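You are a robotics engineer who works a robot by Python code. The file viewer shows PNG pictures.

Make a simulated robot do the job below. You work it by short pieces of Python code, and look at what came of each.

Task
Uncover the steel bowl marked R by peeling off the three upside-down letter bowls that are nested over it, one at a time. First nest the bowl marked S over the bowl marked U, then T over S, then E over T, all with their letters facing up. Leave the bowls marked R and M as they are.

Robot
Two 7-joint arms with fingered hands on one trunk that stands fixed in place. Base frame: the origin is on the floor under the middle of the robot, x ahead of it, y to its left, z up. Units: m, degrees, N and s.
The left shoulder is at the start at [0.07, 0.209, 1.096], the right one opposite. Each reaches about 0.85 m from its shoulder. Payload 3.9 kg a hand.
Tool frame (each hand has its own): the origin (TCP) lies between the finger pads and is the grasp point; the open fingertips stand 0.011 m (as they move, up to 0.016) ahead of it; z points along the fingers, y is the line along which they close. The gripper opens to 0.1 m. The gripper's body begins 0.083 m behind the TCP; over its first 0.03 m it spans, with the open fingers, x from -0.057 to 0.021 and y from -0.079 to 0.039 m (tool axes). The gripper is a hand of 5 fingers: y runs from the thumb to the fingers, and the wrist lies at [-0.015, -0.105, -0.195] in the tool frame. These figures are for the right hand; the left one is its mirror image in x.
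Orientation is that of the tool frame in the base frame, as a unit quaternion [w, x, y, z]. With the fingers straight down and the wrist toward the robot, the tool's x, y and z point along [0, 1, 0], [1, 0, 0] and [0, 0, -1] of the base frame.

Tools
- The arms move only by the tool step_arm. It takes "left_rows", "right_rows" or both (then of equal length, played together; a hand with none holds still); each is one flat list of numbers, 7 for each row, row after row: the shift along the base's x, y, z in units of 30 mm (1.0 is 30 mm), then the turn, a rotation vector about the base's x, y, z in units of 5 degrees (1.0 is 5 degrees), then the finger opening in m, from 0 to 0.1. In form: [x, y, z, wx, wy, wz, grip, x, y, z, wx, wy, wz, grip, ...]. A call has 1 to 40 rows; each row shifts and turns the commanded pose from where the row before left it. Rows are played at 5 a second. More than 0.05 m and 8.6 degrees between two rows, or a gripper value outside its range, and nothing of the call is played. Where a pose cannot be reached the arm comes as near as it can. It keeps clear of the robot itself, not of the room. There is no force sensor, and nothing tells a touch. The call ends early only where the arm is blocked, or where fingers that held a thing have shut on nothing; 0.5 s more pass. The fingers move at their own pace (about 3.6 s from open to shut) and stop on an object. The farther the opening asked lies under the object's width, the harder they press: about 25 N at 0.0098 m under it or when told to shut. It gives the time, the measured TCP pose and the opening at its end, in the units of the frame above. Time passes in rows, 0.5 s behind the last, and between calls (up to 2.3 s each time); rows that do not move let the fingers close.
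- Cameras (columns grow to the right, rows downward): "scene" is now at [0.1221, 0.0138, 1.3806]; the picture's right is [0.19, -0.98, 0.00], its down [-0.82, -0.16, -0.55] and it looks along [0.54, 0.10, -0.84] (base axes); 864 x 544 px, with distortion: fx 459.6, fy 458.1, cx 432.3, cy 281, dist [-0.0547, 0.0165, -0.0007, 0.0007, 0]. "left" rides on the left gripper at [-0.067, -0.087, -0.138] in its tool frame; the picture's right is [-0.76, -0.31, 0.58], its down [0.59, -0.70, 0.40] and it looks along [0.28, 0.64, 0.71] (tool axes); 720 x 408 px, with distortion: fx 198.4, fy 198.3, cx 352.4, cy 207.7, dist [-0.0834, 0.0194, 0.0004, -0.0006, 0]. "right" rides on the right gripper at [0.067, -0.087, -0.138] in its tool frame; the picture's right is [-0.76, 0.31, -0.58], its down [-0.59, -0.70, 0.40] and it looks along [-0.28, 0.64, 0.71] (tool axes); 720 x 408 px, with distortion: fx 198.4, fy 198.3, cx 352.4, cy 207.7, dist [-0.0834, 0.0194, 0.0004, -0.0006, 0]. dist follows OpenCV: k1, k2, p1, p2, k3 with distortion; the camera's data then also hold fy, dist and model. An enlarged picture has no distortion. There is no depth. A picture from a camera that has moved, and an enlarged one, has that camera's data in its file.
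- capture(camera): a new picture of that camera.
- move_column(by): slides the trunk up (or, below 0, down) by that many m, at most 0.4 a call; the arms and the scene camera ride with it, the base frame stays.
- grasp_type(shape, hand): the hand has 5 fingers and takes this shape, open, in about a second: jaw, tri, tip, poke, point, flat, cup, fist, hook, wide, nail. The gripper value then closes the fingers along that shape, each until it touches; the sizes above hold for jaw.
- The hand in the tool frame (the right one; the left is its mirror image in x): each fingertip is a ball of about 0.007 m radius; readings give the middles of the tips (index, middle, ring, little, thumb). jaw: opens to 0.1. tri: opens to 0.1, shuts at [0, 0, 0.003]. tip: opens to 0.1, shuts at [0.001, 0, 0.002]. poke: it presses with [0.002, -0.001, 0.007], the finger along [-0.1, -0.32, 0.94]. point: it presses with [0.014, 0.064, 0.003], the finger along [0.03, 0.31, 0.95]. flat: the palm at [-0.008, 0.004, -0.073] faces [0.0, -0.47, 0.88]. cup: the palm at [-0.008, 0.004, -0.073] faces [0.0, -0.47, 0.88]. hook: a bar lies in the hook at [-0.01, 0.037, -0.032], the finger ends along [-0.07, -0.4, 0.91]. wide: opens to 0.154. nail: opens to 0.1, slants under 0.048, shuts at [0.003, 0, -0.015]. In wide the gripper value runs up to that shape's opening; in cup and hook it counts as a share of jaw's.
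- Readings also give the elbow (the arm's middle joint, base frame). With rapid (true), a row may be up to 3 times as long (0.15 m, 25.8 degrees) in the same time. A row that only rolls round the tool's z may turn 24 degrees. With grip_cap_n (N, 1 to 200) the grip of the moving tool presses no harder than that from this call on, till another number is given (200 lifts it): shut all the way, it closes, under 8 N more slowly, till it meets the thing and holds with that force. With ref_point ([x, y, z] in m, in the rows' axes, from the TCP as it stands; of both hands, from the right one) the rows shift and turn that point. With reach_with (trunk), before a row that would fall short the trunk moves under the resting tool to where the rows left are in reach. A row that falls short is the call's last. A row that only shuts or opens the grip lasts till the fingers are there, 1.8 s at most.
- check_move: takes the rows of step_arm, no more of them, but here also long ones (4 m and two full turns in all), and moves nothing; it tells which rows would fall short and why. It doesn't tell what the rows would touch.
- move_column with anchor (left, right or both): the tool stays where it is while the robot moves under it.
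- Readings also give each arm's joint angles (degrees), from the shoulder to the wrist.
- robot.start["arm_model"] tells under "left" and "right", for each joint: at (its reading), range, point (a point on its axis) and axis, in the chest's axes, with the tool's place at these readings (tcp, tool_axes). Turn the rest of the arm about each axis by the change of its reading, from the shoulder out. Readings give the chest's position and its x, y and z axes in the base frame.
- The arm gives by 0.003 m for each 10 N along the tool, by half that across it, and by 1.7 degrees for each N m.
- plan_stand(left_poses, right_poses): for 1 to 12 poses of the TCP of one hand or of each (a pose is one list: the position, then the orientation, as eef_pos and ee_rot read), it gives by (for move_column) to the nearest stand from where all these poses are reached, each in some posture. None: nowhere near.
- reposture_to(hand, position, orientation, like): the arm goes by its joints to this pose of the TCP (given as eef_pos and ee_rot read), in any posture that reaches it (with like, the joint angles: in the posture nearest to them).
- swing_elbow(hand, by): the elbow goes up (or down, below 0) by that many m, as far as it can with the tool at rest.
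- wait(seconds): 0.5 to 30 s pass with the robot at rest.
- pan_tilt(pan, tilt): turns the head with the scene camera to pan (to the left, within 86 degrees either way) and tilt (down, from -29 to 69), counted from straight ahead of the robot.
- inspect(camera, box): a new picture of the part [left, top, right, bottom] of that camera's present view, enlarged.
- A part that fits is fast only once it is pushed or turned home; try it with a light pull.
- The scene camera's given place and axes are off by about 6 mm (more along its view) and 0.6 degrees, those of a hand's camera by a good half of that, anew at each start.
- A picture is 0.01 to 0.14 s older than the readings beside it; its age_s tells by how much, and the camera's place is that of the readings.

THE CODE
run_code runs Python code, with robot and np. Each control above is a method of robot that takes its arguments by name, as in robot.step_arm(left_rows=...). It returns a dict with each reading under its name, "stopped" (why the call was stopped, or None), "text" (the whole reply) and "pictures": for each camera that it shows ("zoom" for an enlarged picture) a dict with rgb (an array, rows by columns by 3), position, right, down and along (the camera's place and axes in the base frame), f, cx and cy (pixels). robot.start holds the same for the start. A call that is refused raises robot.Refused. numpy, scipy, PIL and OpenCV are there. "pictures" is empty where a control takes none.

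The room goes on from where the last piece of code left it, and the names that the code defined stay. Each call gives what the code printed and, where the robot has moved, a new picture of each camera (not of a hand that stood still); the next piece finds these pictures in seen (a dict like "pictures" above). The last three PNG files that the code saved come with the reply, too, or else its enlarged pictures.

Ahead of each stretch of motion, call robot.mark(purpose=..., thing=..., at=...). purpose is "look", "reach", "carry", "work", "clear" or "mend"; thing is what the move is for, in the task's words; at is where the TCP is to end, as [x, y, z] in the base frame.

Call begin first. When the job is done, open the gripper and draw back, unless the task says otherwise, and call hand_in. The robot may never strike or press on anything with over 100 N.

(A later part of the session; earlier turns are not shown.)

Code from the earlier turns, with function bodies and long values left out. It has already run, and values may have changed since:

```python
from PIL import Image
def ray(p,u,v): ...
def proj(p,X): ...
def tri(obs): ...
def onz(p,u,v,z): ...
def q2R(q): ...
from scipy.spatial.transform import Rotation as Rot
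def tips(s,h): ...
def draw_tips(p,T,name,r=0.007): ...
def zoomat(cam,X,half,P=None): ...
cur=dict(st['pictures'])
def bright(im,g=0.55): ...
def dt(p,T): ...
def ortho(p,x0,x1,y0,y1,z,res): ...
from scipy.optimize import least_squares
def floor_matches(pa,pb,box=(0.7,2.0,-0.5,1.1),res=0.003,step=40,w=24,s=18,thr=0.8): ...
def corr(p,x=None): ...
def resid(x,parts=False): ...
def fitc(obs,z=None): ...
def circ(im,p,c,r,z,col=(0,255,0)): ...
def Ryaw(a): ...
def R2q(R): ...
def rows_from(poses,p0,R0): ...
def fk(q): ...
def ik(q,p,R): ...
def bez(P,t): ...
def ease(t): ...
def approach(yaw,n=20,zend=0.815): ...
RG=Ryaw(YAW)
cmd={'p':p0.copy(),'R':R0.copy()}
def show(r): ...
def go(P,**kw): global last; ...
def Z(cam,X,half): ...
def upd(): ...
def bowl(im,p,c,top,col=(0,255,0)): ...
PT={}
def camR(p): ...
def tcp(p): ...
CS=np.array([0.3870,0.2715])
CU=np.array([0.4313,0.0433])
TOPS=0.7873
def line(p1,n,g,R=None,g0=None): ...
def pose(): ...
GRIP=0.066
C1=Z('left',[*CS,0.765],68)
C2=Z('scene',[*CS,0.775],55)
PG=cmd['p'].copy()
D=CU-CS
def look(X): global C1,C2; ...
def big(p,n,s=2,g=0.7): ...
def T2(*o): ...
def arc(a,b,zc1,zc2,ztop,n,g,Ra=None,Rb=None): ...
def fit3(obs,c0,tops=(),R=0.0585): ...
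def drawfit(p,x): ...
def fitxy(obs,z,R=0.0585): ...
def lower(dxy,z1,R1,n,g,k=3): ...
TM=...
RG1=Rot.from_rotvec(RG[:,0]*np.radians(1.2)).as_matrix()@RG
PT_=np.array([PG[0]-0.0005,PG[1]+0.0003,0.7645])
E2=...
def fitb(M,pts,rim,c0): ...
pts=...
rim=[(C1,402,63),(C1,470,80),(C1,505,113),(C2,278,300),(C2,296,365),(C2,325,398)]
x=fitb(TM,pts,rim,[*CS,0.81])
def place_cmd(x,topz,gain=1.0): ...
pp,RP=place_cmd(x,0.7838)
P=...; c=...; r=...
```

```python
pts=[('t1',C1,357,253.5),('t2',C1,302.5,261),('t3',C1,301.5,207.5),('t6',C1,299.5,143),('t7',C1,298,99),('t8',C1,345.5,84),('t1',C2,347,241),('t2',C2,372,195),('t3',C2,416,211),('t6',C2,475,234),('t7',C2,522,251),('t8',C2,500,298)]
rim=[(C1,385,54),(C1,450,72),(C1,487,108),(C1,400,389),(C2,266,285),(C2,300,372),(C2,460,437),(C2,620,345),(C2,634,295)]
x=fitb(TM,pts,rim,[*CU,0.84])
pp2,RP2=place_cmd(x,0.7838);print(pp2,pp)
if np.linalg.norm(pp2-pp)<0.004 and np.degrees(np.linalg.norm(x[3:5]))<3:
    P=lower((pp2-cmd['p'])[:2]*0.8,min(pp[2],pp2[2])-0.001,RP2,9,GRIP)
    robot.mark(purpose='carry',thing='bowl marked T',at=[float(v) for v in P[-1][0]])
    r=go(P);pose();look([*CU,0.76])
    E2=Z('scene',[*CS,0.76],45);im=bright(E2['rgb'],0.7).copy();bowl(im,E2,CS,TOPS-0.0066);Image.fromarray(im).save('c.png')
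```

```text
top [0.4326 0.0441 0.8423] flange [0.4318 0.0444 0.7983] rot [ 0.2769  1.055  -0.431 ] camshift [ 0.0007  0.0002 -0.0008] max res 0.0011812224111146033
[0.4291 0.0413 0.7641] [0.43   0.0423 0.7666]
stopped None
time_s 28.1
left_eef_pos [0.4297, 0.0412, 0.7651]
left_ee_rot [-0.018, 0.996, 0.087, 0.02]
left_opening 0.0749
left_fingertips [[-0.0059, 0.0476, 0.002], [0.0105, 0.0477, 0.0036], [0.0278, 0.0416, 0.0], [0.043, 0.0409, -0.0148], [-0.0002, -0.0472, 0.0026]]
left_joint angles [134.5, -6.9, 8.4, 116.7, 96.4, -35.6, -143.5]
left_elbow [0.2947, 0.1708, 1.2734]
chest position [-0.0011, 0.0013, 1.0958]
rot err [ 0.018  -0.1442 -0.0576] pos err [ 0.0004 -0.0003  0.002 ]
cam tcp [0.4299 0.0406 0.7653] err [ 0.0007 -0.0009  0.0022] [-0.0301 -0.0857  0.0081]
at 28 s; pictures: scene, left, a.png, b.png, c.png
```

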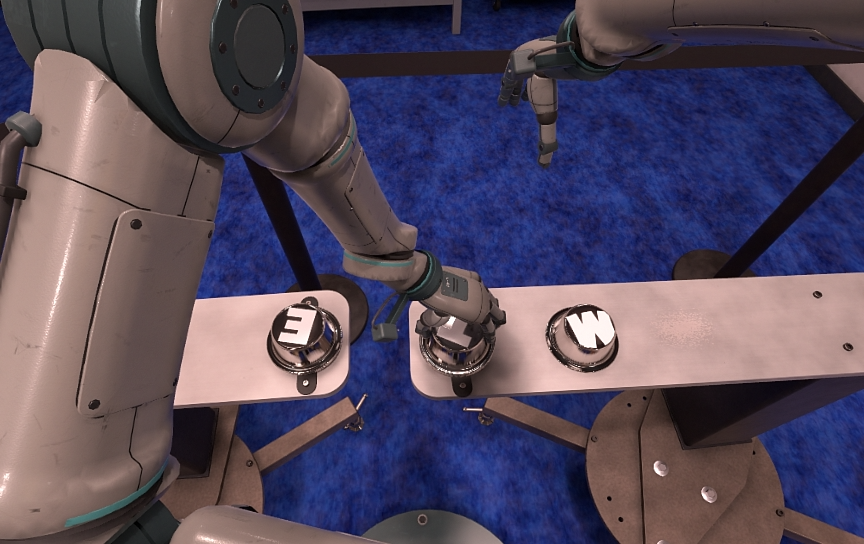

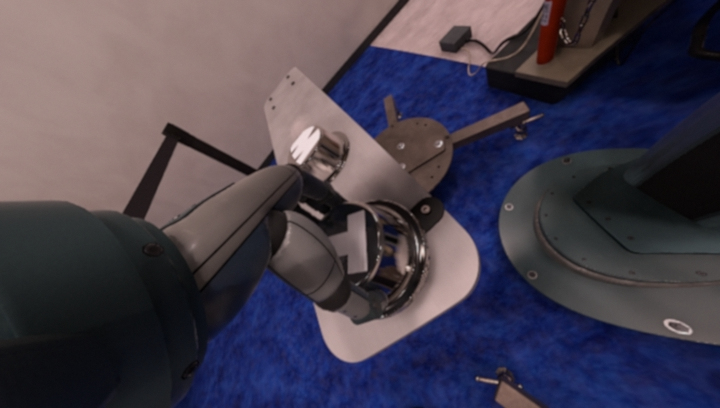

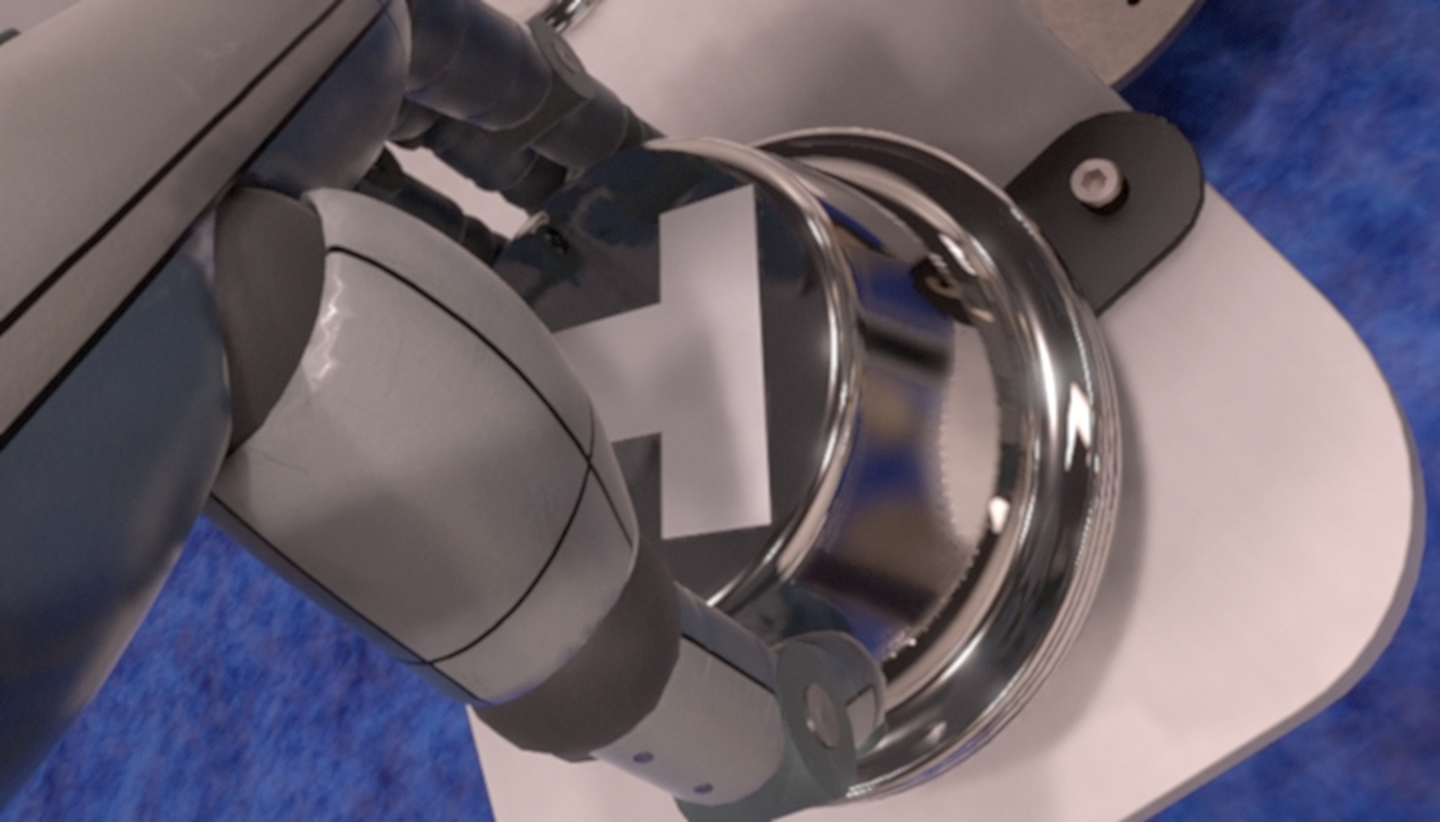

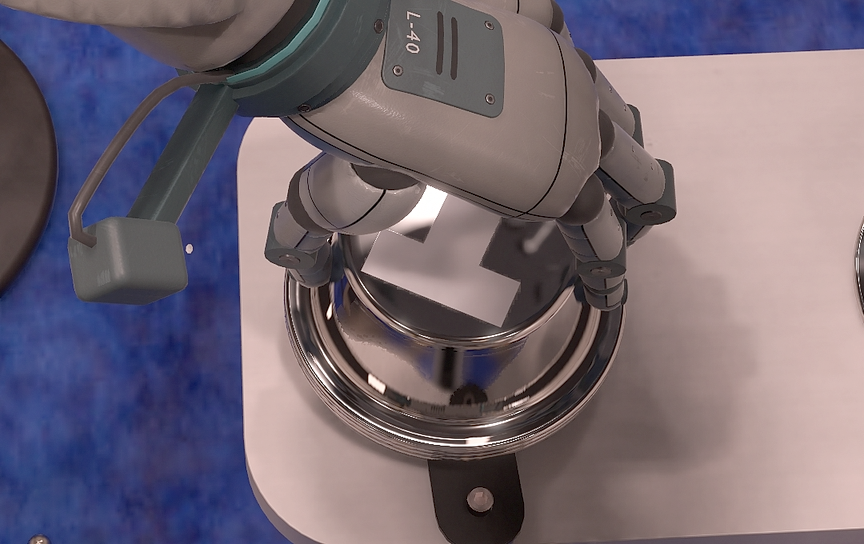

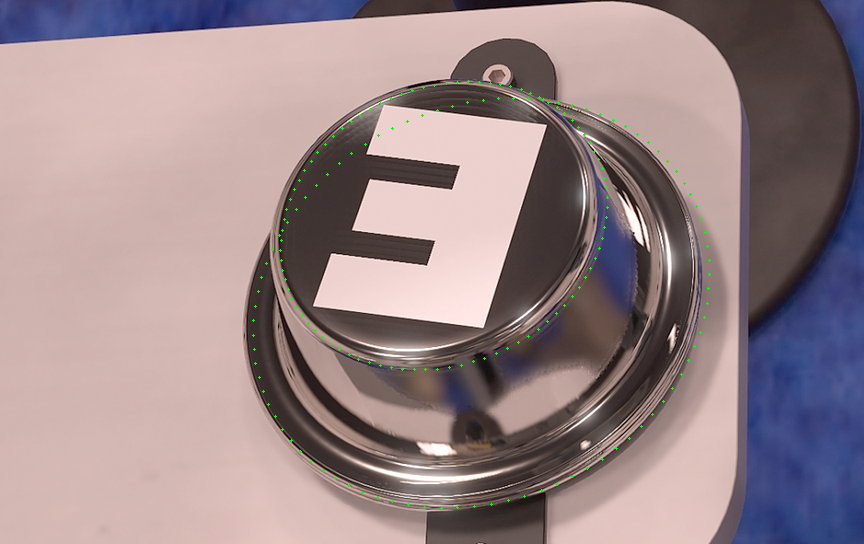

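```python
pts=[('t1',C1,385.5,262),('t2',C1,331,269.5),('t3',C1,331,216),('t6',C1,330,151),('t7',C1,329.5,107),('t8',C1,377,92),('t1',C2,359,270),('t3',C2,424,243),('t6',C2,479,265),('t7',C2,521,282),('t8',C2,501,328)]
rim=[(C1,418,63),(C1,480,79),(C2,285,300),(C2,627,312)]
x=fitb(TM,pts,rim,[*CU,0.784])
ce,res=fitxy([(E2,271,245),(E2,455,80),(E2,410,367),(E2,601,205),(E2,330,130)],0.7777,R=0.0398);print('E centre',ce,res,'bolt',onz(corr(E2),497,74,0.729),PT['sb2'])
EM={k:onz(corr(E2),u,v,0.7807)-[*ce,0.7807] for k,(u,v) in dict(e1=(313,306),e2=(330,253),e3=(427,266),e4=(435,240),e5=(352,230),e6=(370,179),e7=(453,190),e8=(460,165),e9=(547,124),e10=(484,328)).items()}
if abs(x[2]-0.7838)<0.002:
    PE=np.array([PG[0]-0.0003,PG[1]+0.0005,0.7612])
    P=arc(cmd['p'],PE,0.803,0.802,0.824,17,0.1,Rb=RG1)
    c=robot.check_move(left_rows=rows_from(P,cmd['p'],cmd['R']))['text'];print(c)
    if c.startswith('every row'):
        robot.mark(purpose='clear',thing='bowl marked T',at=[float(v) for v in cmd['p']])
        r=go([(cmd['p'].copy(),cmd['R'],0.1)])
        if r['left_opening']>0.097:
            robot.mark(purpose='reach',thing='bowl marked E',at=[float(v) for v in PE])
            r=go(P);pose();look([*CS,0.765])
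```

```text
top [0.4321 0.041  0.7845] flange [0.4319 0.0412 0.7405] rot [ 0.2909  0.3077 -1.3562] camshift [ 0.0001 -0.0011  0.0002] max res 0.00033923471002250417
E centre [0.3872 0.2735] [ 0.4 -0.1 -0.1  0.5  0. ] bolt [0.4544 0.294  0.729 ] [0.4532 0.2932 0.729 ]
every row is in reach
left fingertips at the last pose, as now bent (base frame): [[0.388, 0.224, 0.757], [0.405, 0.227, 0.755], [0.419, 0.236, 0.759], [0.435, 0.239, 0.774], [0.377, 0.32, 0.758]]
stopped None
time_s 29.3
left_eef_pos [0.4291, 0.0421, 0.7617]
left_ee_rot [-0.018, 0.996, 0.087, 0.02]
left_opening 0.1001
left_fingertips [[-0.0056, 0.0564, 0.0003], [0.0111, 0.057, 0.0042], [0.0279, 0.0569, -0.0004], [0.0432, 0.0531, -0.0204], [0.0002, -0.0594, 0.0033]]
left_joint angles [134.1, -6.8, 8.4, 116.6, 97.0, -35.4, -144.3]
left_elbow [0.2984, 0.1687, 1.2734]
chest position [-0.0001, 0.0002, 1.0964]
rot err [ 0.018  -0.1442 -0.0576] pos err [-0.0002  0.0006 -0.0014]
stopped None
time_s 33.2
left_eef_pos [0.3856, 0.271, 0.7596]
left_ee_rot [-0.009, 0.996, 0.087, -0.002]
left_opening 0.0991
left_fingertips [[-0.0056, 0.0564, 0.0003], [0.0111, 0.057, 0.0042], [0.0279, 0.0569, -0.0004], [0.0432, 0.0531, -0.0204], [0.0002, -0.058, 0.0034]]
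left_joint angles [134.9, 14.6, -22.1, 116.9, 75.3, -55.7, -145.7]
left_elbow [0.2868, 0.2938, 1.2684]
chest position [0.0005, -0.0002, 1.0954]
rot err [-0.1742  0.11   -0.0144] pos err [-0.0001 -0.0022 -0.0016]
cam tcp [0.3844 0.2703 0.7607] err [-0.0013 -0.0029 -0.0005] [-0.1365  0.0757  0.1062]
at 33 s; pictures: scene, left, a.png, b.png
```

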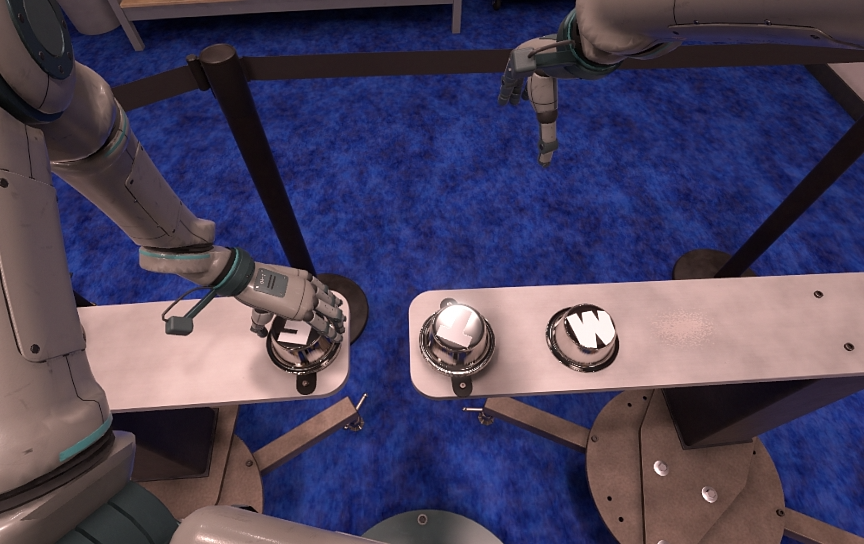

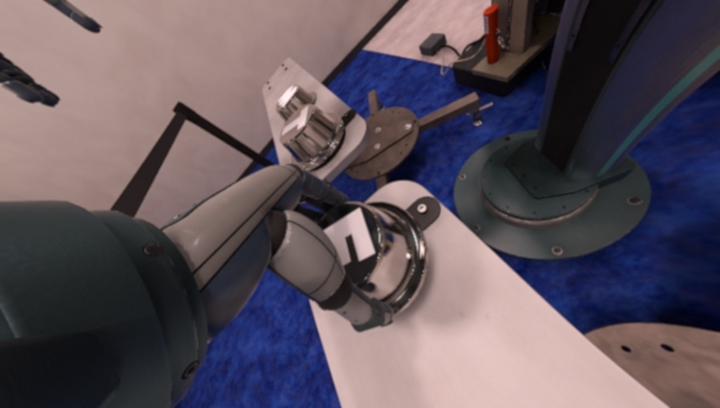

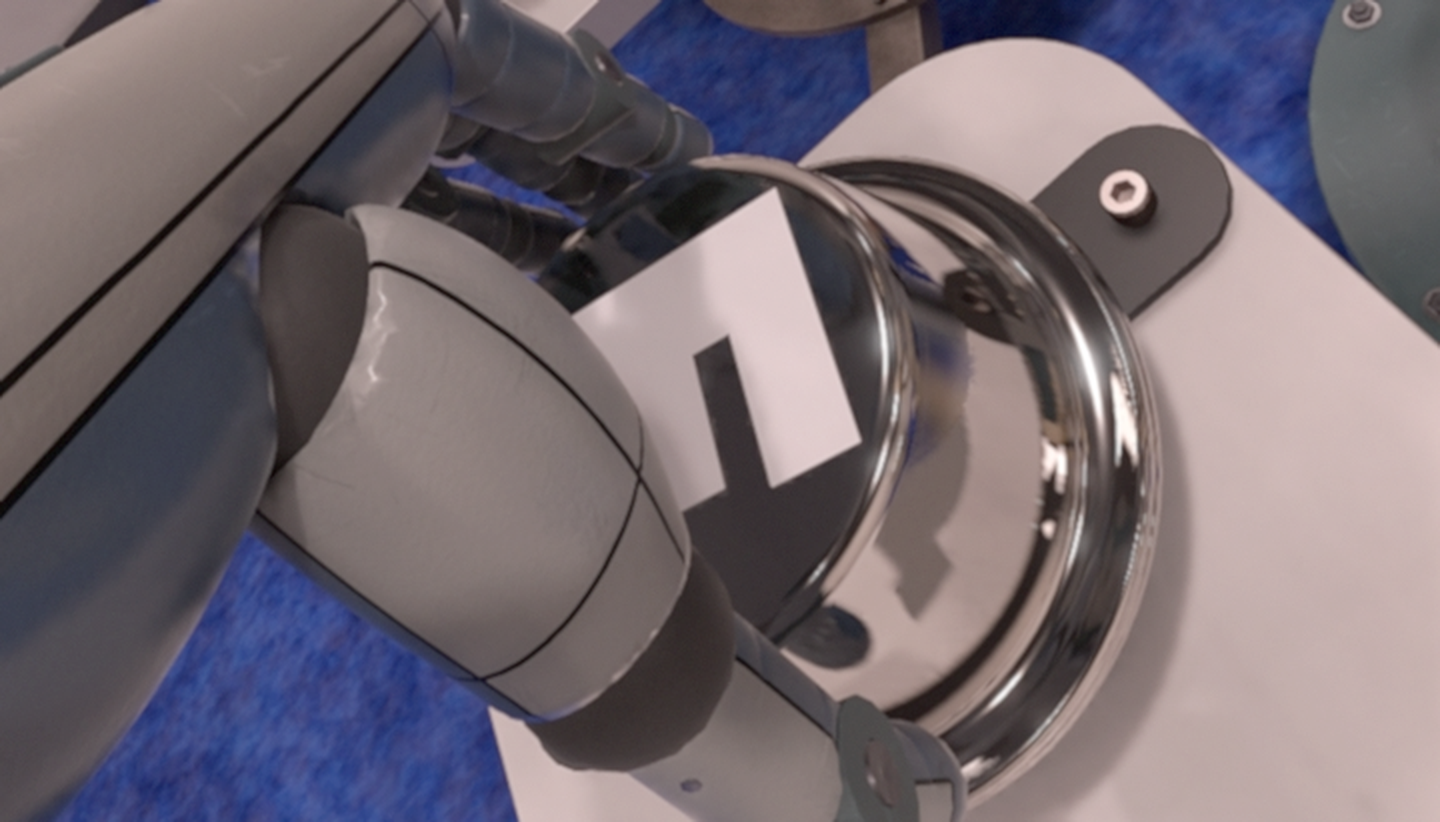

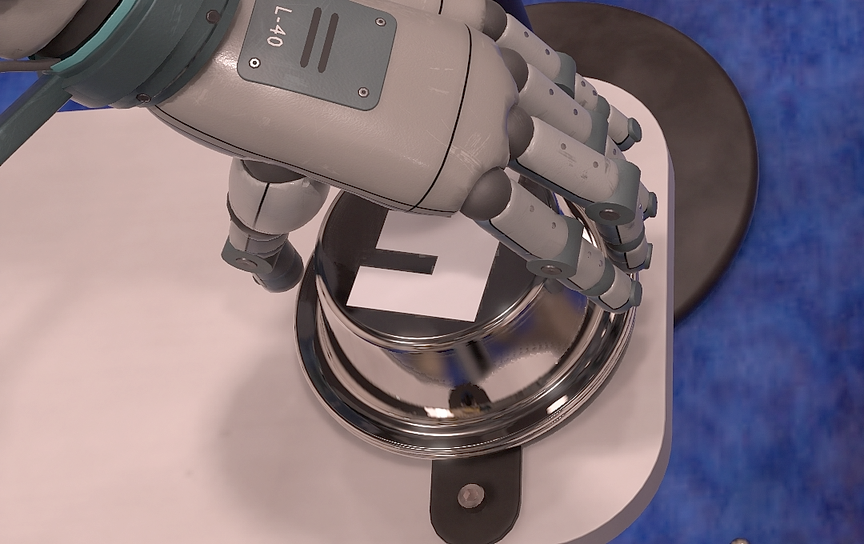

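```python
r=go([(cmd['p'].copy(),cmd['R'],GRIP)]*2,grip_cap_n=13)
if 0.074<r['left_opening']<0.089:
    robot.mark(purpose='carry',thing='bowl marked E',at=[float(PE[0]+D[0]),float(PE[1]+D[1]),0.768])
    r=go(line(PE+[0,0,0.028],6,GRIP,R=RG1));pose();look([*CS,0.775])
    E3=Z('scene',[*CU,0.76],45);im=bright(E3['rgb'],0.7).copy();bowl(im,E3,CU,0.784);Image.fromarray(im).save('c.png')
```

```text
stopped None
time_s 34.4
left_eef_pos [0.3851, 0.2712, 0.7611]
left_ee_rot [-0.01, 0.996, 0.087, -0.001]
left_opening 0.0846
left_fingertips [[-0.0059, 0.0489, 0.0021], [0.0112, 0.0492, 0.0041], [0.0286, 0.0449, 0.001], [0.0427, 0.0449, -0.0163], [0.0003, -0.0481, 0.0032]]
left_joint angles [135.0, 14.4, -22.1, 117.1, 75.3, -55.6, -145.7]
left_elbow [0.2836, 0.2912, 1.2721]
chest position [0.0002, -0.0004, 1.0954]
rot err [-0.05    0.0059 -0.0157] pos err [-0.0006 -0.002  -0.0001]
stopped None
time_s 35.8
left_eef_pos [0.3868, 0.2719, 0.788]
left_ee_rot [-0.009, 0.996, 0.087, -0.001]
left_opening 0.0801
left_fingertips [[-0.0061, 0.0468, 0.0019], [0.0112, 0.0481, 0.003], [0.0277, 0.0436, 0.001], [0.0427, 0.0436, -0.0159], [0.0009, -0.0474, 0.0028]]
left_joint angles [139.5, 11.9, -23.8, 118.9, 74.5, -58.5, -141.9]
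left_elbow [0.2701, 0.2789, 1.2898]
chest position [0.0004, -0.0003, 1.0954]
rot err [-0.1642 -0.0041 -0.0156] pos err [ 0.0011 -0.0013 -0.0012]
cam tcp [0.3845 0.2696 0.7872] err [-0.0012 -0.0036 -0.002 ] [ 0.0152 -0.0455  0.0563]
at 36 s; pictures: scene, left, a.png, b.png, c.png
```

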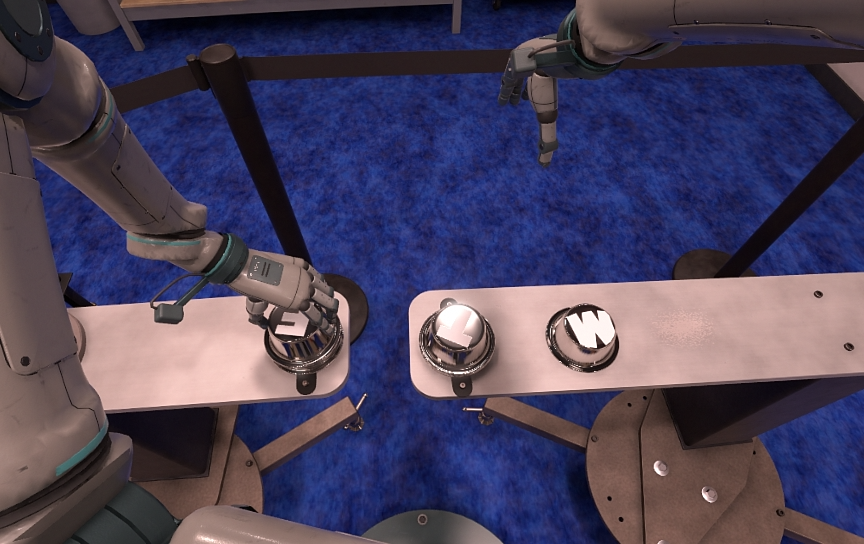

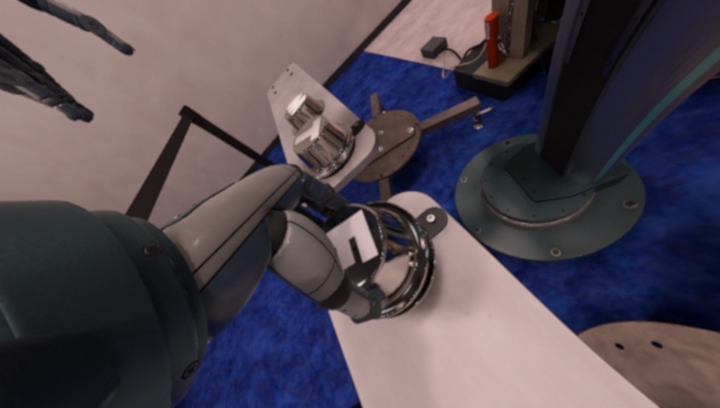

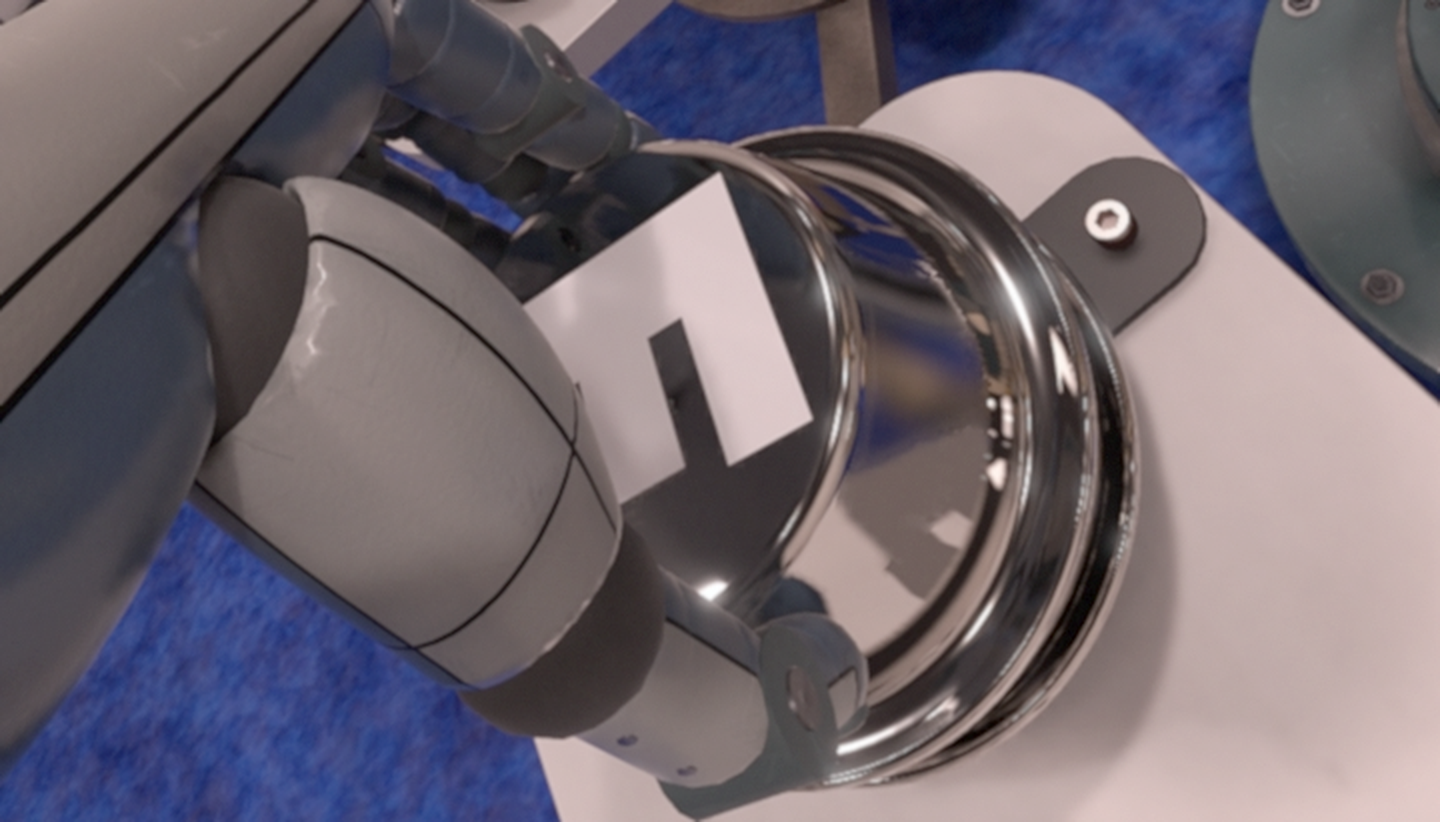

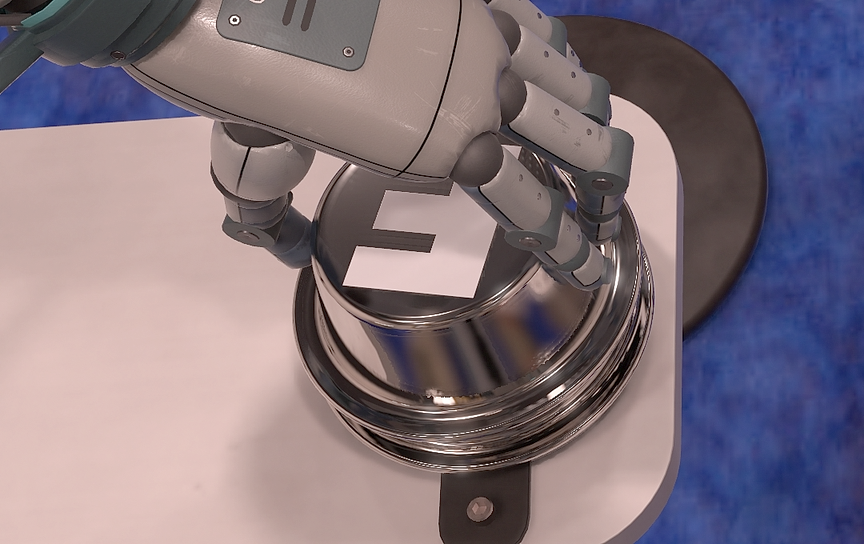

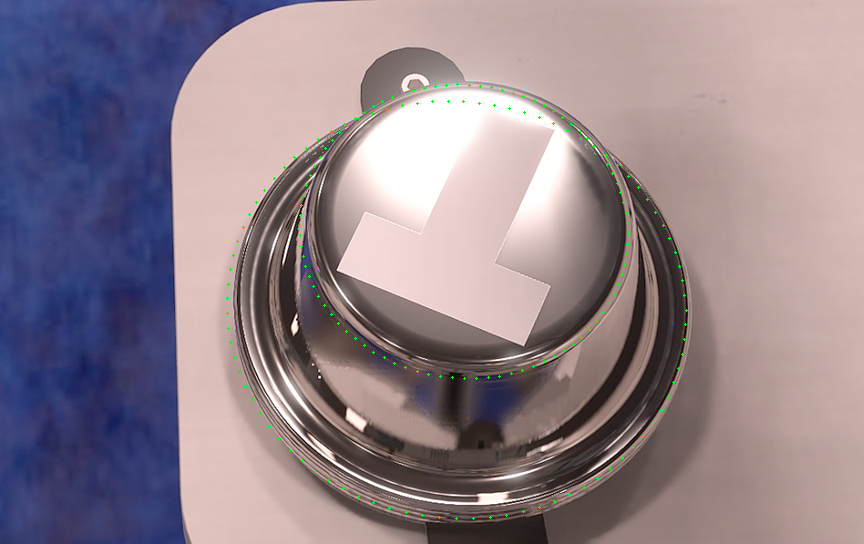

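```python
pts=[('e1',C1,406,209.5),('e2',C1,364.5,233),('e3',C1,341,158),('e4',C1,324,169),('e5',C1,342.5,233.5),('e10',C1,360.5,86),('e1',C2,342,286),('e2',C2,354,244),('e3',C2,430,252),('e4',C2,436,233),('e5',C2,371,227),('e6',C2,385,189),('e7',C2,448,196),('e10',C2,474,298)]
rim=[(C1,412,62),(C1,470,77),(C1,507,107),(C2,293,312),(C2,312,380)]
x=fitb(EM,pts,rim,[*CS,0.805])
CU0=CU.copy();CU=CU0+[0.0003,-0.0008]
pp,RP=place_cmd(x,0.7872);print(pp,np.degrees(Rot.from_matrix(RP@RG.T).as_rotvec()))
if np.linalg.norm(pp-[0.4315,0.043,0.77])<0.007 and np.degrees(np.linalg.norm(x[3:5]))<6:
    P=arc(cmd['p'],pp+[0,0,0.056],0.822,0.831,0.847,15,GRIP,Rb=RP)
    c=robot.check_move(left_rows=rows_from(P+[(pp,RP,GRIP)],cmd['p'],cmd['R']))['text'];print(c)
    if c.startswith('every row'):
        robot.mark(purpose='carry',thing='bowl marked E',at=[float(v) for v in pp])
        r=go(P);pose();look([*CU,0.80])
```

```text
top [0.389  0.2725 0.8023] flange [0.3874 0.2711 0.7584] rot [-1.7924  2.0644  1.0027] camshift [0.0012 0.0002 0.0011] max res 0.000506089697854463
[0.4288 0.0436 0.774 ] [ 2.974  -1.856   0.0245]
every row is in reach
left fingertips at the last pose, as now bent (base frame): [[0.431, -0.004, 0.769], [0.448, -0.002, 0.768], [0.464, 0.004, 0.771], [0.478, 0.006, 0.789], [0.42, 0.089, 0.772]]
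stopped None
time_s 39.3
left_eef_pos [0.429, 0.0423, 0.8288]
left_ee_rot [-0.024, 0.996, 0.088, 0.016]
left_opening 0.0816
left_fingertips [[-0.0061, 0.0468, 0.0019], [0.0109, 0.0481, 0.0037], [0.0277, 0.0436, 0.001], [0.0427, 0.0436, -0.0159], [0.0014, -0.0471, 0.0024]]
left_joint angles [147.0, -7.4, 9.1, 120.7, 85.3, -38.5, -127.0]
left_elbow [0.2519, 0.1656, 1.3194]
chest position [-0.0003, 0.0003, 1.0964]
rot err [-0.0762  0.2675  0.0795] pos err [ 0.0002 -0.0013 -0.0012]
cam tcp [0.4286 0.0407 0.8276] err [-0.0002 -0.0029 -0.0024] [-0.0581  0.2097  0.1015]
at 39 s; pictures: scene, left, a.png, b.png
```

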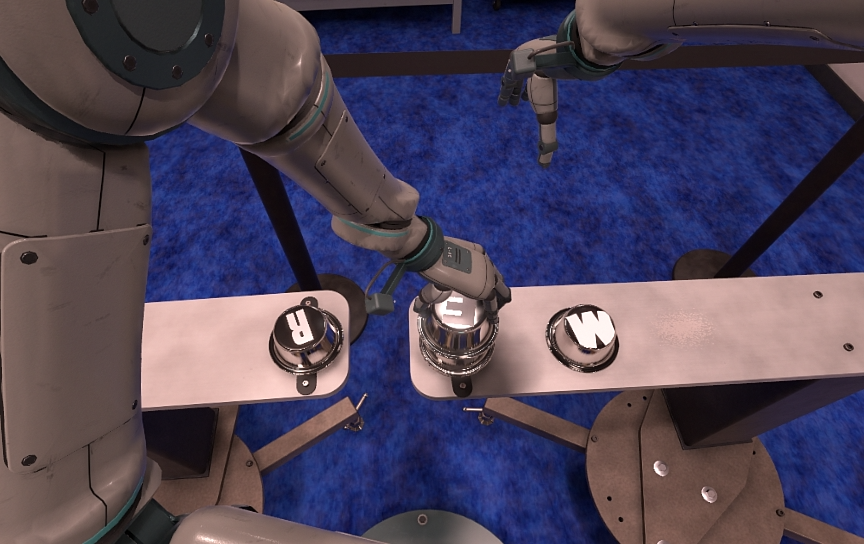

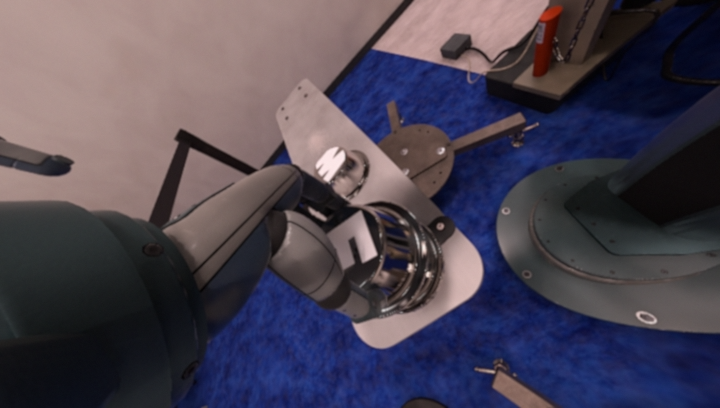

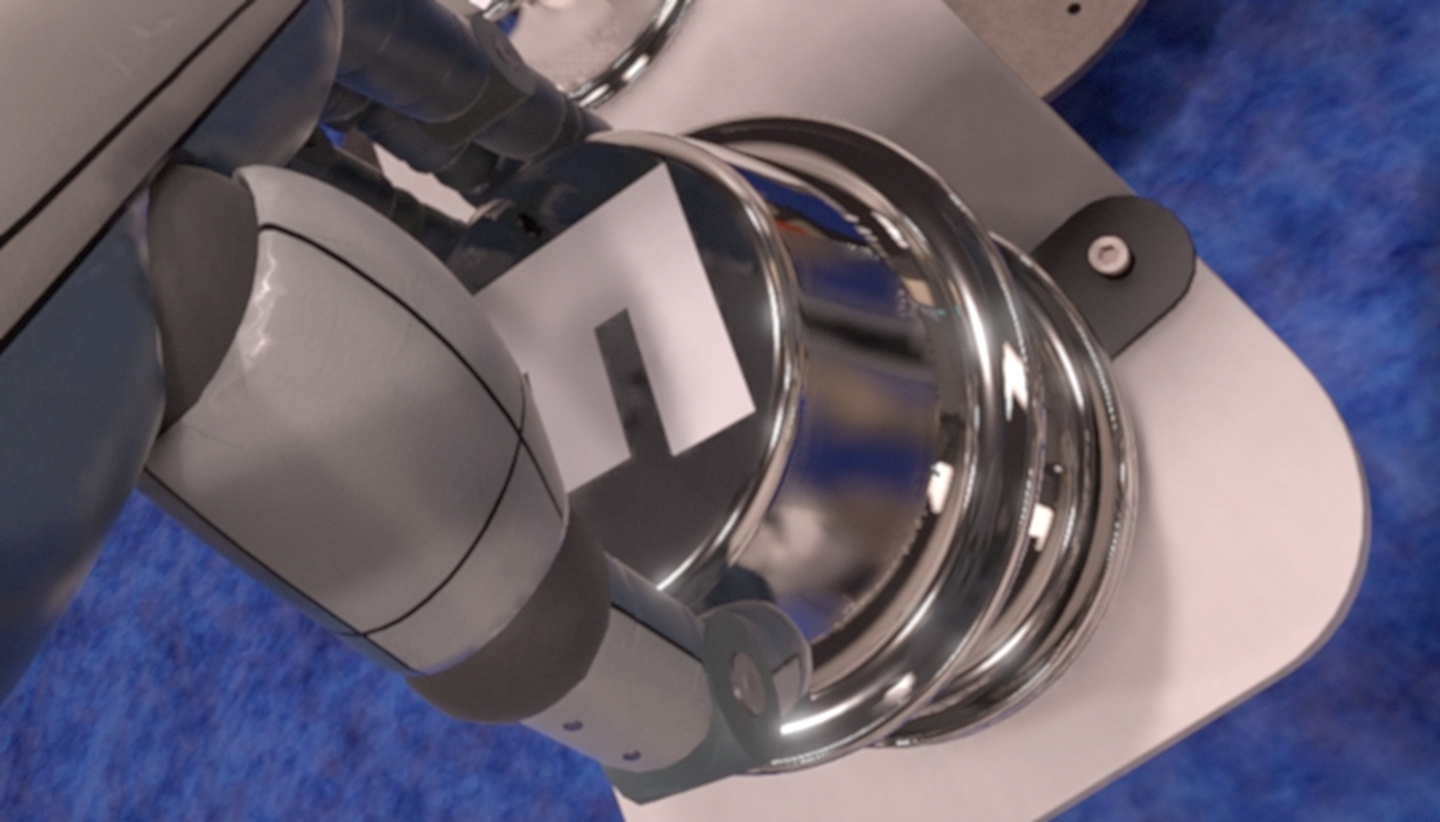

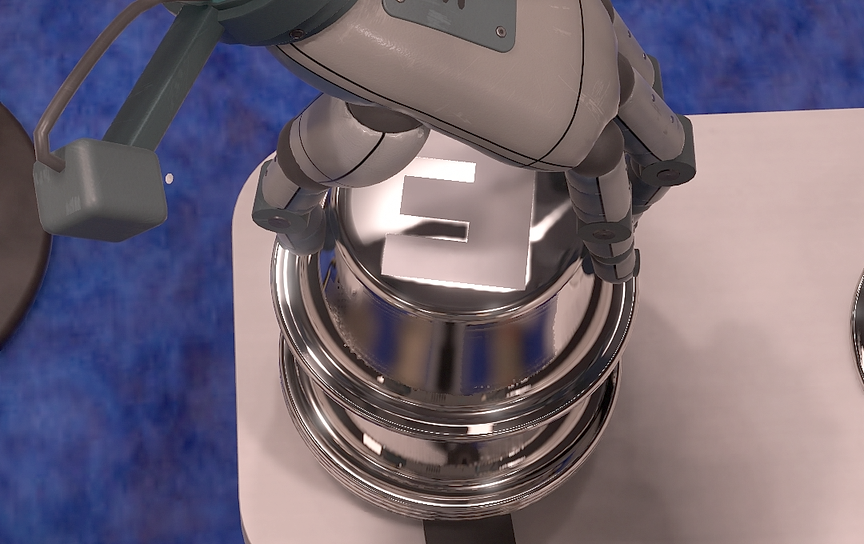

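```python
pts=[('e1',C1,378,204.5),('e2',C1,336.5,228),('e3',C1,313.5,153.5),('e4',C1,297,164.5),('e5',C1,315.5,228),('e10',C1,332.5,81),('e1',C2,381,274),('e2',C2,387,233),('e3',C2,467,241),('e4',C2,469,222),('e5',C2,400,214),('e6',C2,405,176),('e7',C2,474,182),('e10',C2,524,290)]
rim=[(C1,387,57.5),(C1,450,73.5),(C1,487,107),(C1,395,386),(C2,271,288),(C2,305,375),(C2,465,440),(C2,625,345),(C2,637,298)]
x=fitb(EM,pts,rim,[*CU,0.84])
pp2,RP2=place_cmd(x,0.7872);print(pp2,pp)
if np.linalg.norm(pp2-pp)<0.004 and np.degrees(np.linalg.norm(x[3:5]))<3:
    P=lower((pp2-cmd['p'])[:2]*0.8,min(pp[2],pp2[2])-0.001,RP2,9,GRIP)
    robot.mark(purpose='carry',thing='bowl marked E',at=[float(v) for v in P[-1][0]])
    r=go(P);pose();look([*CU,0.765])
```

```text
top [0.4337 0.0429 0.8402] flange [0.432  0.0432 0.7962] rot [0.4107 2.2758 0.8275] camshift [ 0.0014  0.0002 -0.0001] max res 0.0008829651726882173
[0.4271 0.0431 0.7768] [0.4288 0.0436 0.774 ]
stopped None
time_s 41.4
left_eef_pos [0.4271, 0.044, 0.7742]
left_ee_rot [-0.02, 0.995, 0.087, 0.037]
left_opening 0.0802
left_fingertips [[-0.0062, 0.048, 0.0013], [0.0109, 0.0481, 0.0037], [0.0277, 0.0436, 0.001], [0.0427, 0.0436, -0.0159], [0.0004, -0.0469, 0.0038]]
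left_joint angles [136.5, -3.3, 10.3, 119.6, 97.0, -31.0, -149.4]
left_elbow [0.2877, 0.1882, 1.282]
chest position [0.0001, 0.0004, 1.0939]
rot err [ 0.0948  0.1068 -0.0904] pos err [-0.0003  0.0008  0.0012]
cam tcp [0.4259 0.0421 0.7728] err [-0.0015 -0.0011 -0.0002] [0.128  0.1    0.1271]
at 41 s; pictures: scene, left, a.png, b.png
```

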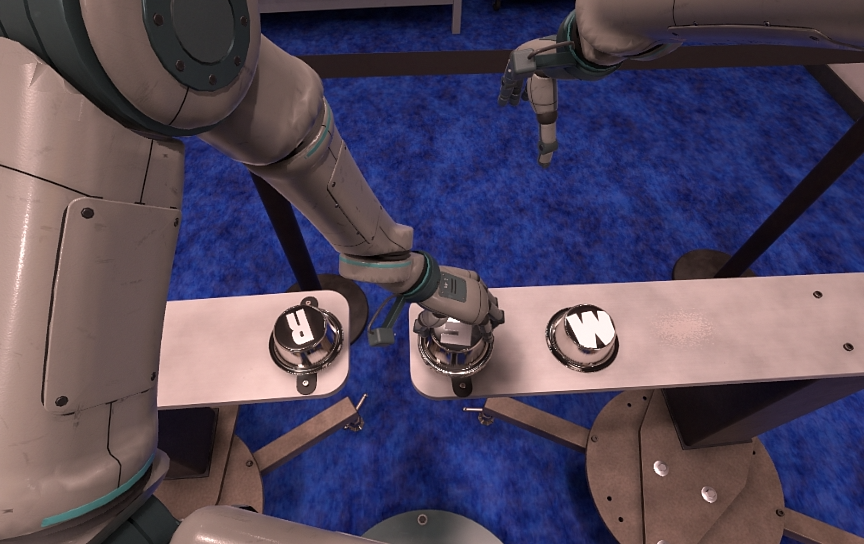

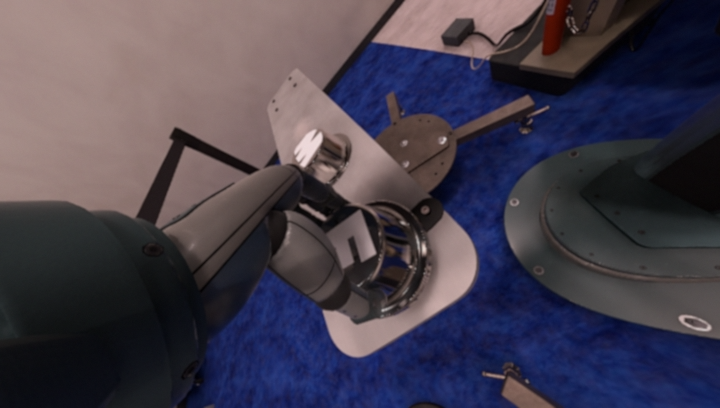

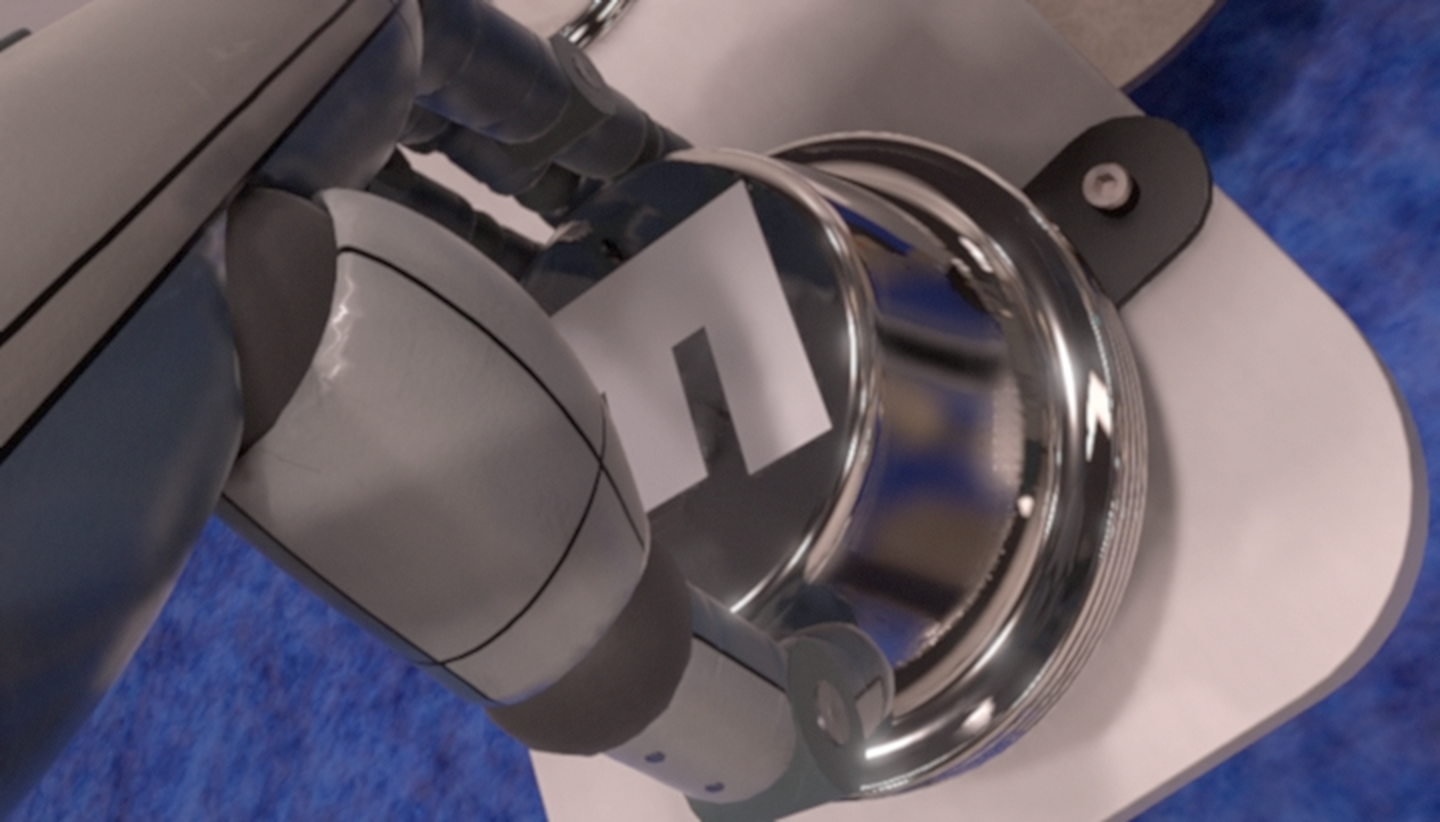

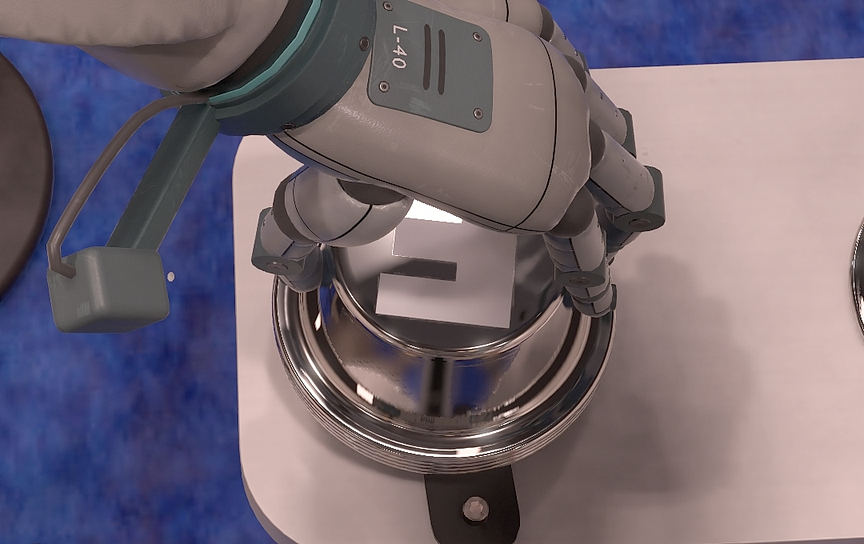

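```python
pts=[('e1',C1,416.5,214),('e2',C1,374.5,237.5),('e3',C1,352.5,163),('e4',C1,335.5,174),('e5',C1,353.5,238),('e10',C1,371,90),('e1',C2,376,314),('e2',C2,381,274),('e3',C2,455,281),('e4',C2,457,262),('e5',C2,392,255),('e10',C2,508,328)]
rim=[(C1,425,65),(C1,490,82),(C2,273,310),(C2,616,325)]
x=fitb(EM,pts,rim,[*CU,0.787])
if abs(x[2]-0.7872)<0.0025:
    a=cmd['p'].copy();b=np.array([0.405,0.14,0.90]);Ra=cmd['R']
    P=[(bez([a,a+[0,0,0.05],a+[0,0,0.08],a+[0,0,0.11],b],ease(i/10)),Ra,0.1) for i in range(1,11)]
    c=robot.check_move(left_rows=rows_from(P,cmd['p'],cmd['R']))['text'];print(c)
    if c.startswith('every row'):
        robot.mark(purpose='clear',thing='bowl marked E',at=[float(v) for v in b])
        r=go([(a,Ra,0.1)])
        if r['left_opening']>0.097:
            r=go(P);pose()
            cur['right']=robot.capture(camera='right')['pictures']['right'];cur['right']['cam']='right'
            F1=robot.inspect(camera='scene',box=[250,270,640,410])['pictures']['zoom'];F1['cam']='scene';big(F1,'a')
            F2=Z('scene',[*CU0,0.76],45);im=bright(F2['rgb'],0.8).copy();bowl(im,F2,CU0,0.7873);Image.fromarray(im).save('b.png')
            F3=Z('left',[*CU0,0.76],45);big(F3,'c')
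```

```text
top [0.4306 0.0433 0.7863] flange [0.4303 0.0432 0.7423] rot [-0.0935  0.4014  0.8386] camshift [ 0.0012 -0.0001  0.0001] max res 0.0006545216581294033
every row is in reach
left fingertips at the last pose, as now bent (base frame): [[0.407, 0.091, 0.895], [0.424, 0.094, 0.894], [0.44, 0.101, 0.899], [0.453, 0.103, 0.917], [0.396, 0.186, 0.897]]
stopped None
time_s 42.7
left_eef_pos [0.4264, 0.0426, 0.7717]
left_ee_rot [-0.02, 0.995, 0.087, 0.037]
left_opening 0.0997
left_fingertips [[-0.0058, 0.0565, -0.0001], [0.0117, 0.0577, 0.0032], [0.0275, 0.0575, 0.0009], [0.0433, 0.0526, -0.0203], [0.0004, -0.0592, 0.0033]]
left_joint angles [136.2, -3.1, 10.3, 119.6, 97.4, -31.1, -150.0]
left_elbow [0.2891, 0.1854, 1.2838]
chest position [0.0008, 0.0001, 1.0954]
rot err [ 0.0948  0.1068 -0.0904] pos err [-0.001  -0.0006 -0.0013]
stopped None
time_s 45.1
left_eef_pos [0.4048, 0.1397, 0.8995]
left_ee_rot [-0.018, 0.995, 0.087, 0.037]
left_opening 0.0997
left_fingertips [[-0.0058, 0.0565, -0.0001], [0.0117, 0.0577, 0.0032], [0.0275, 0.0575, 0.0009], [0.043, 0.0536, -0.0204], [0.0007, -0.0576, 0.0032]]
left_joint angles [163.7, -0.7, -5.6, 130.6, 74.0, -51.0, -122.4]
left_elbow [0.1787, 0.2076, 1.3648]
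chest position [0.0003, 0.0007, 1.0946]
rot err [-0.1334  0.0866 -0.0991] pos err [-0.0002 -0.0003 -0.0005]
cam tcp [0.4029 0.1388 0.8985] err [-0.0021 -0.0012 -0.0015] [-0.0781  0.1112  0.0664]
at 45 s; pictures: scene, left, a.png, b.png, c.png
```

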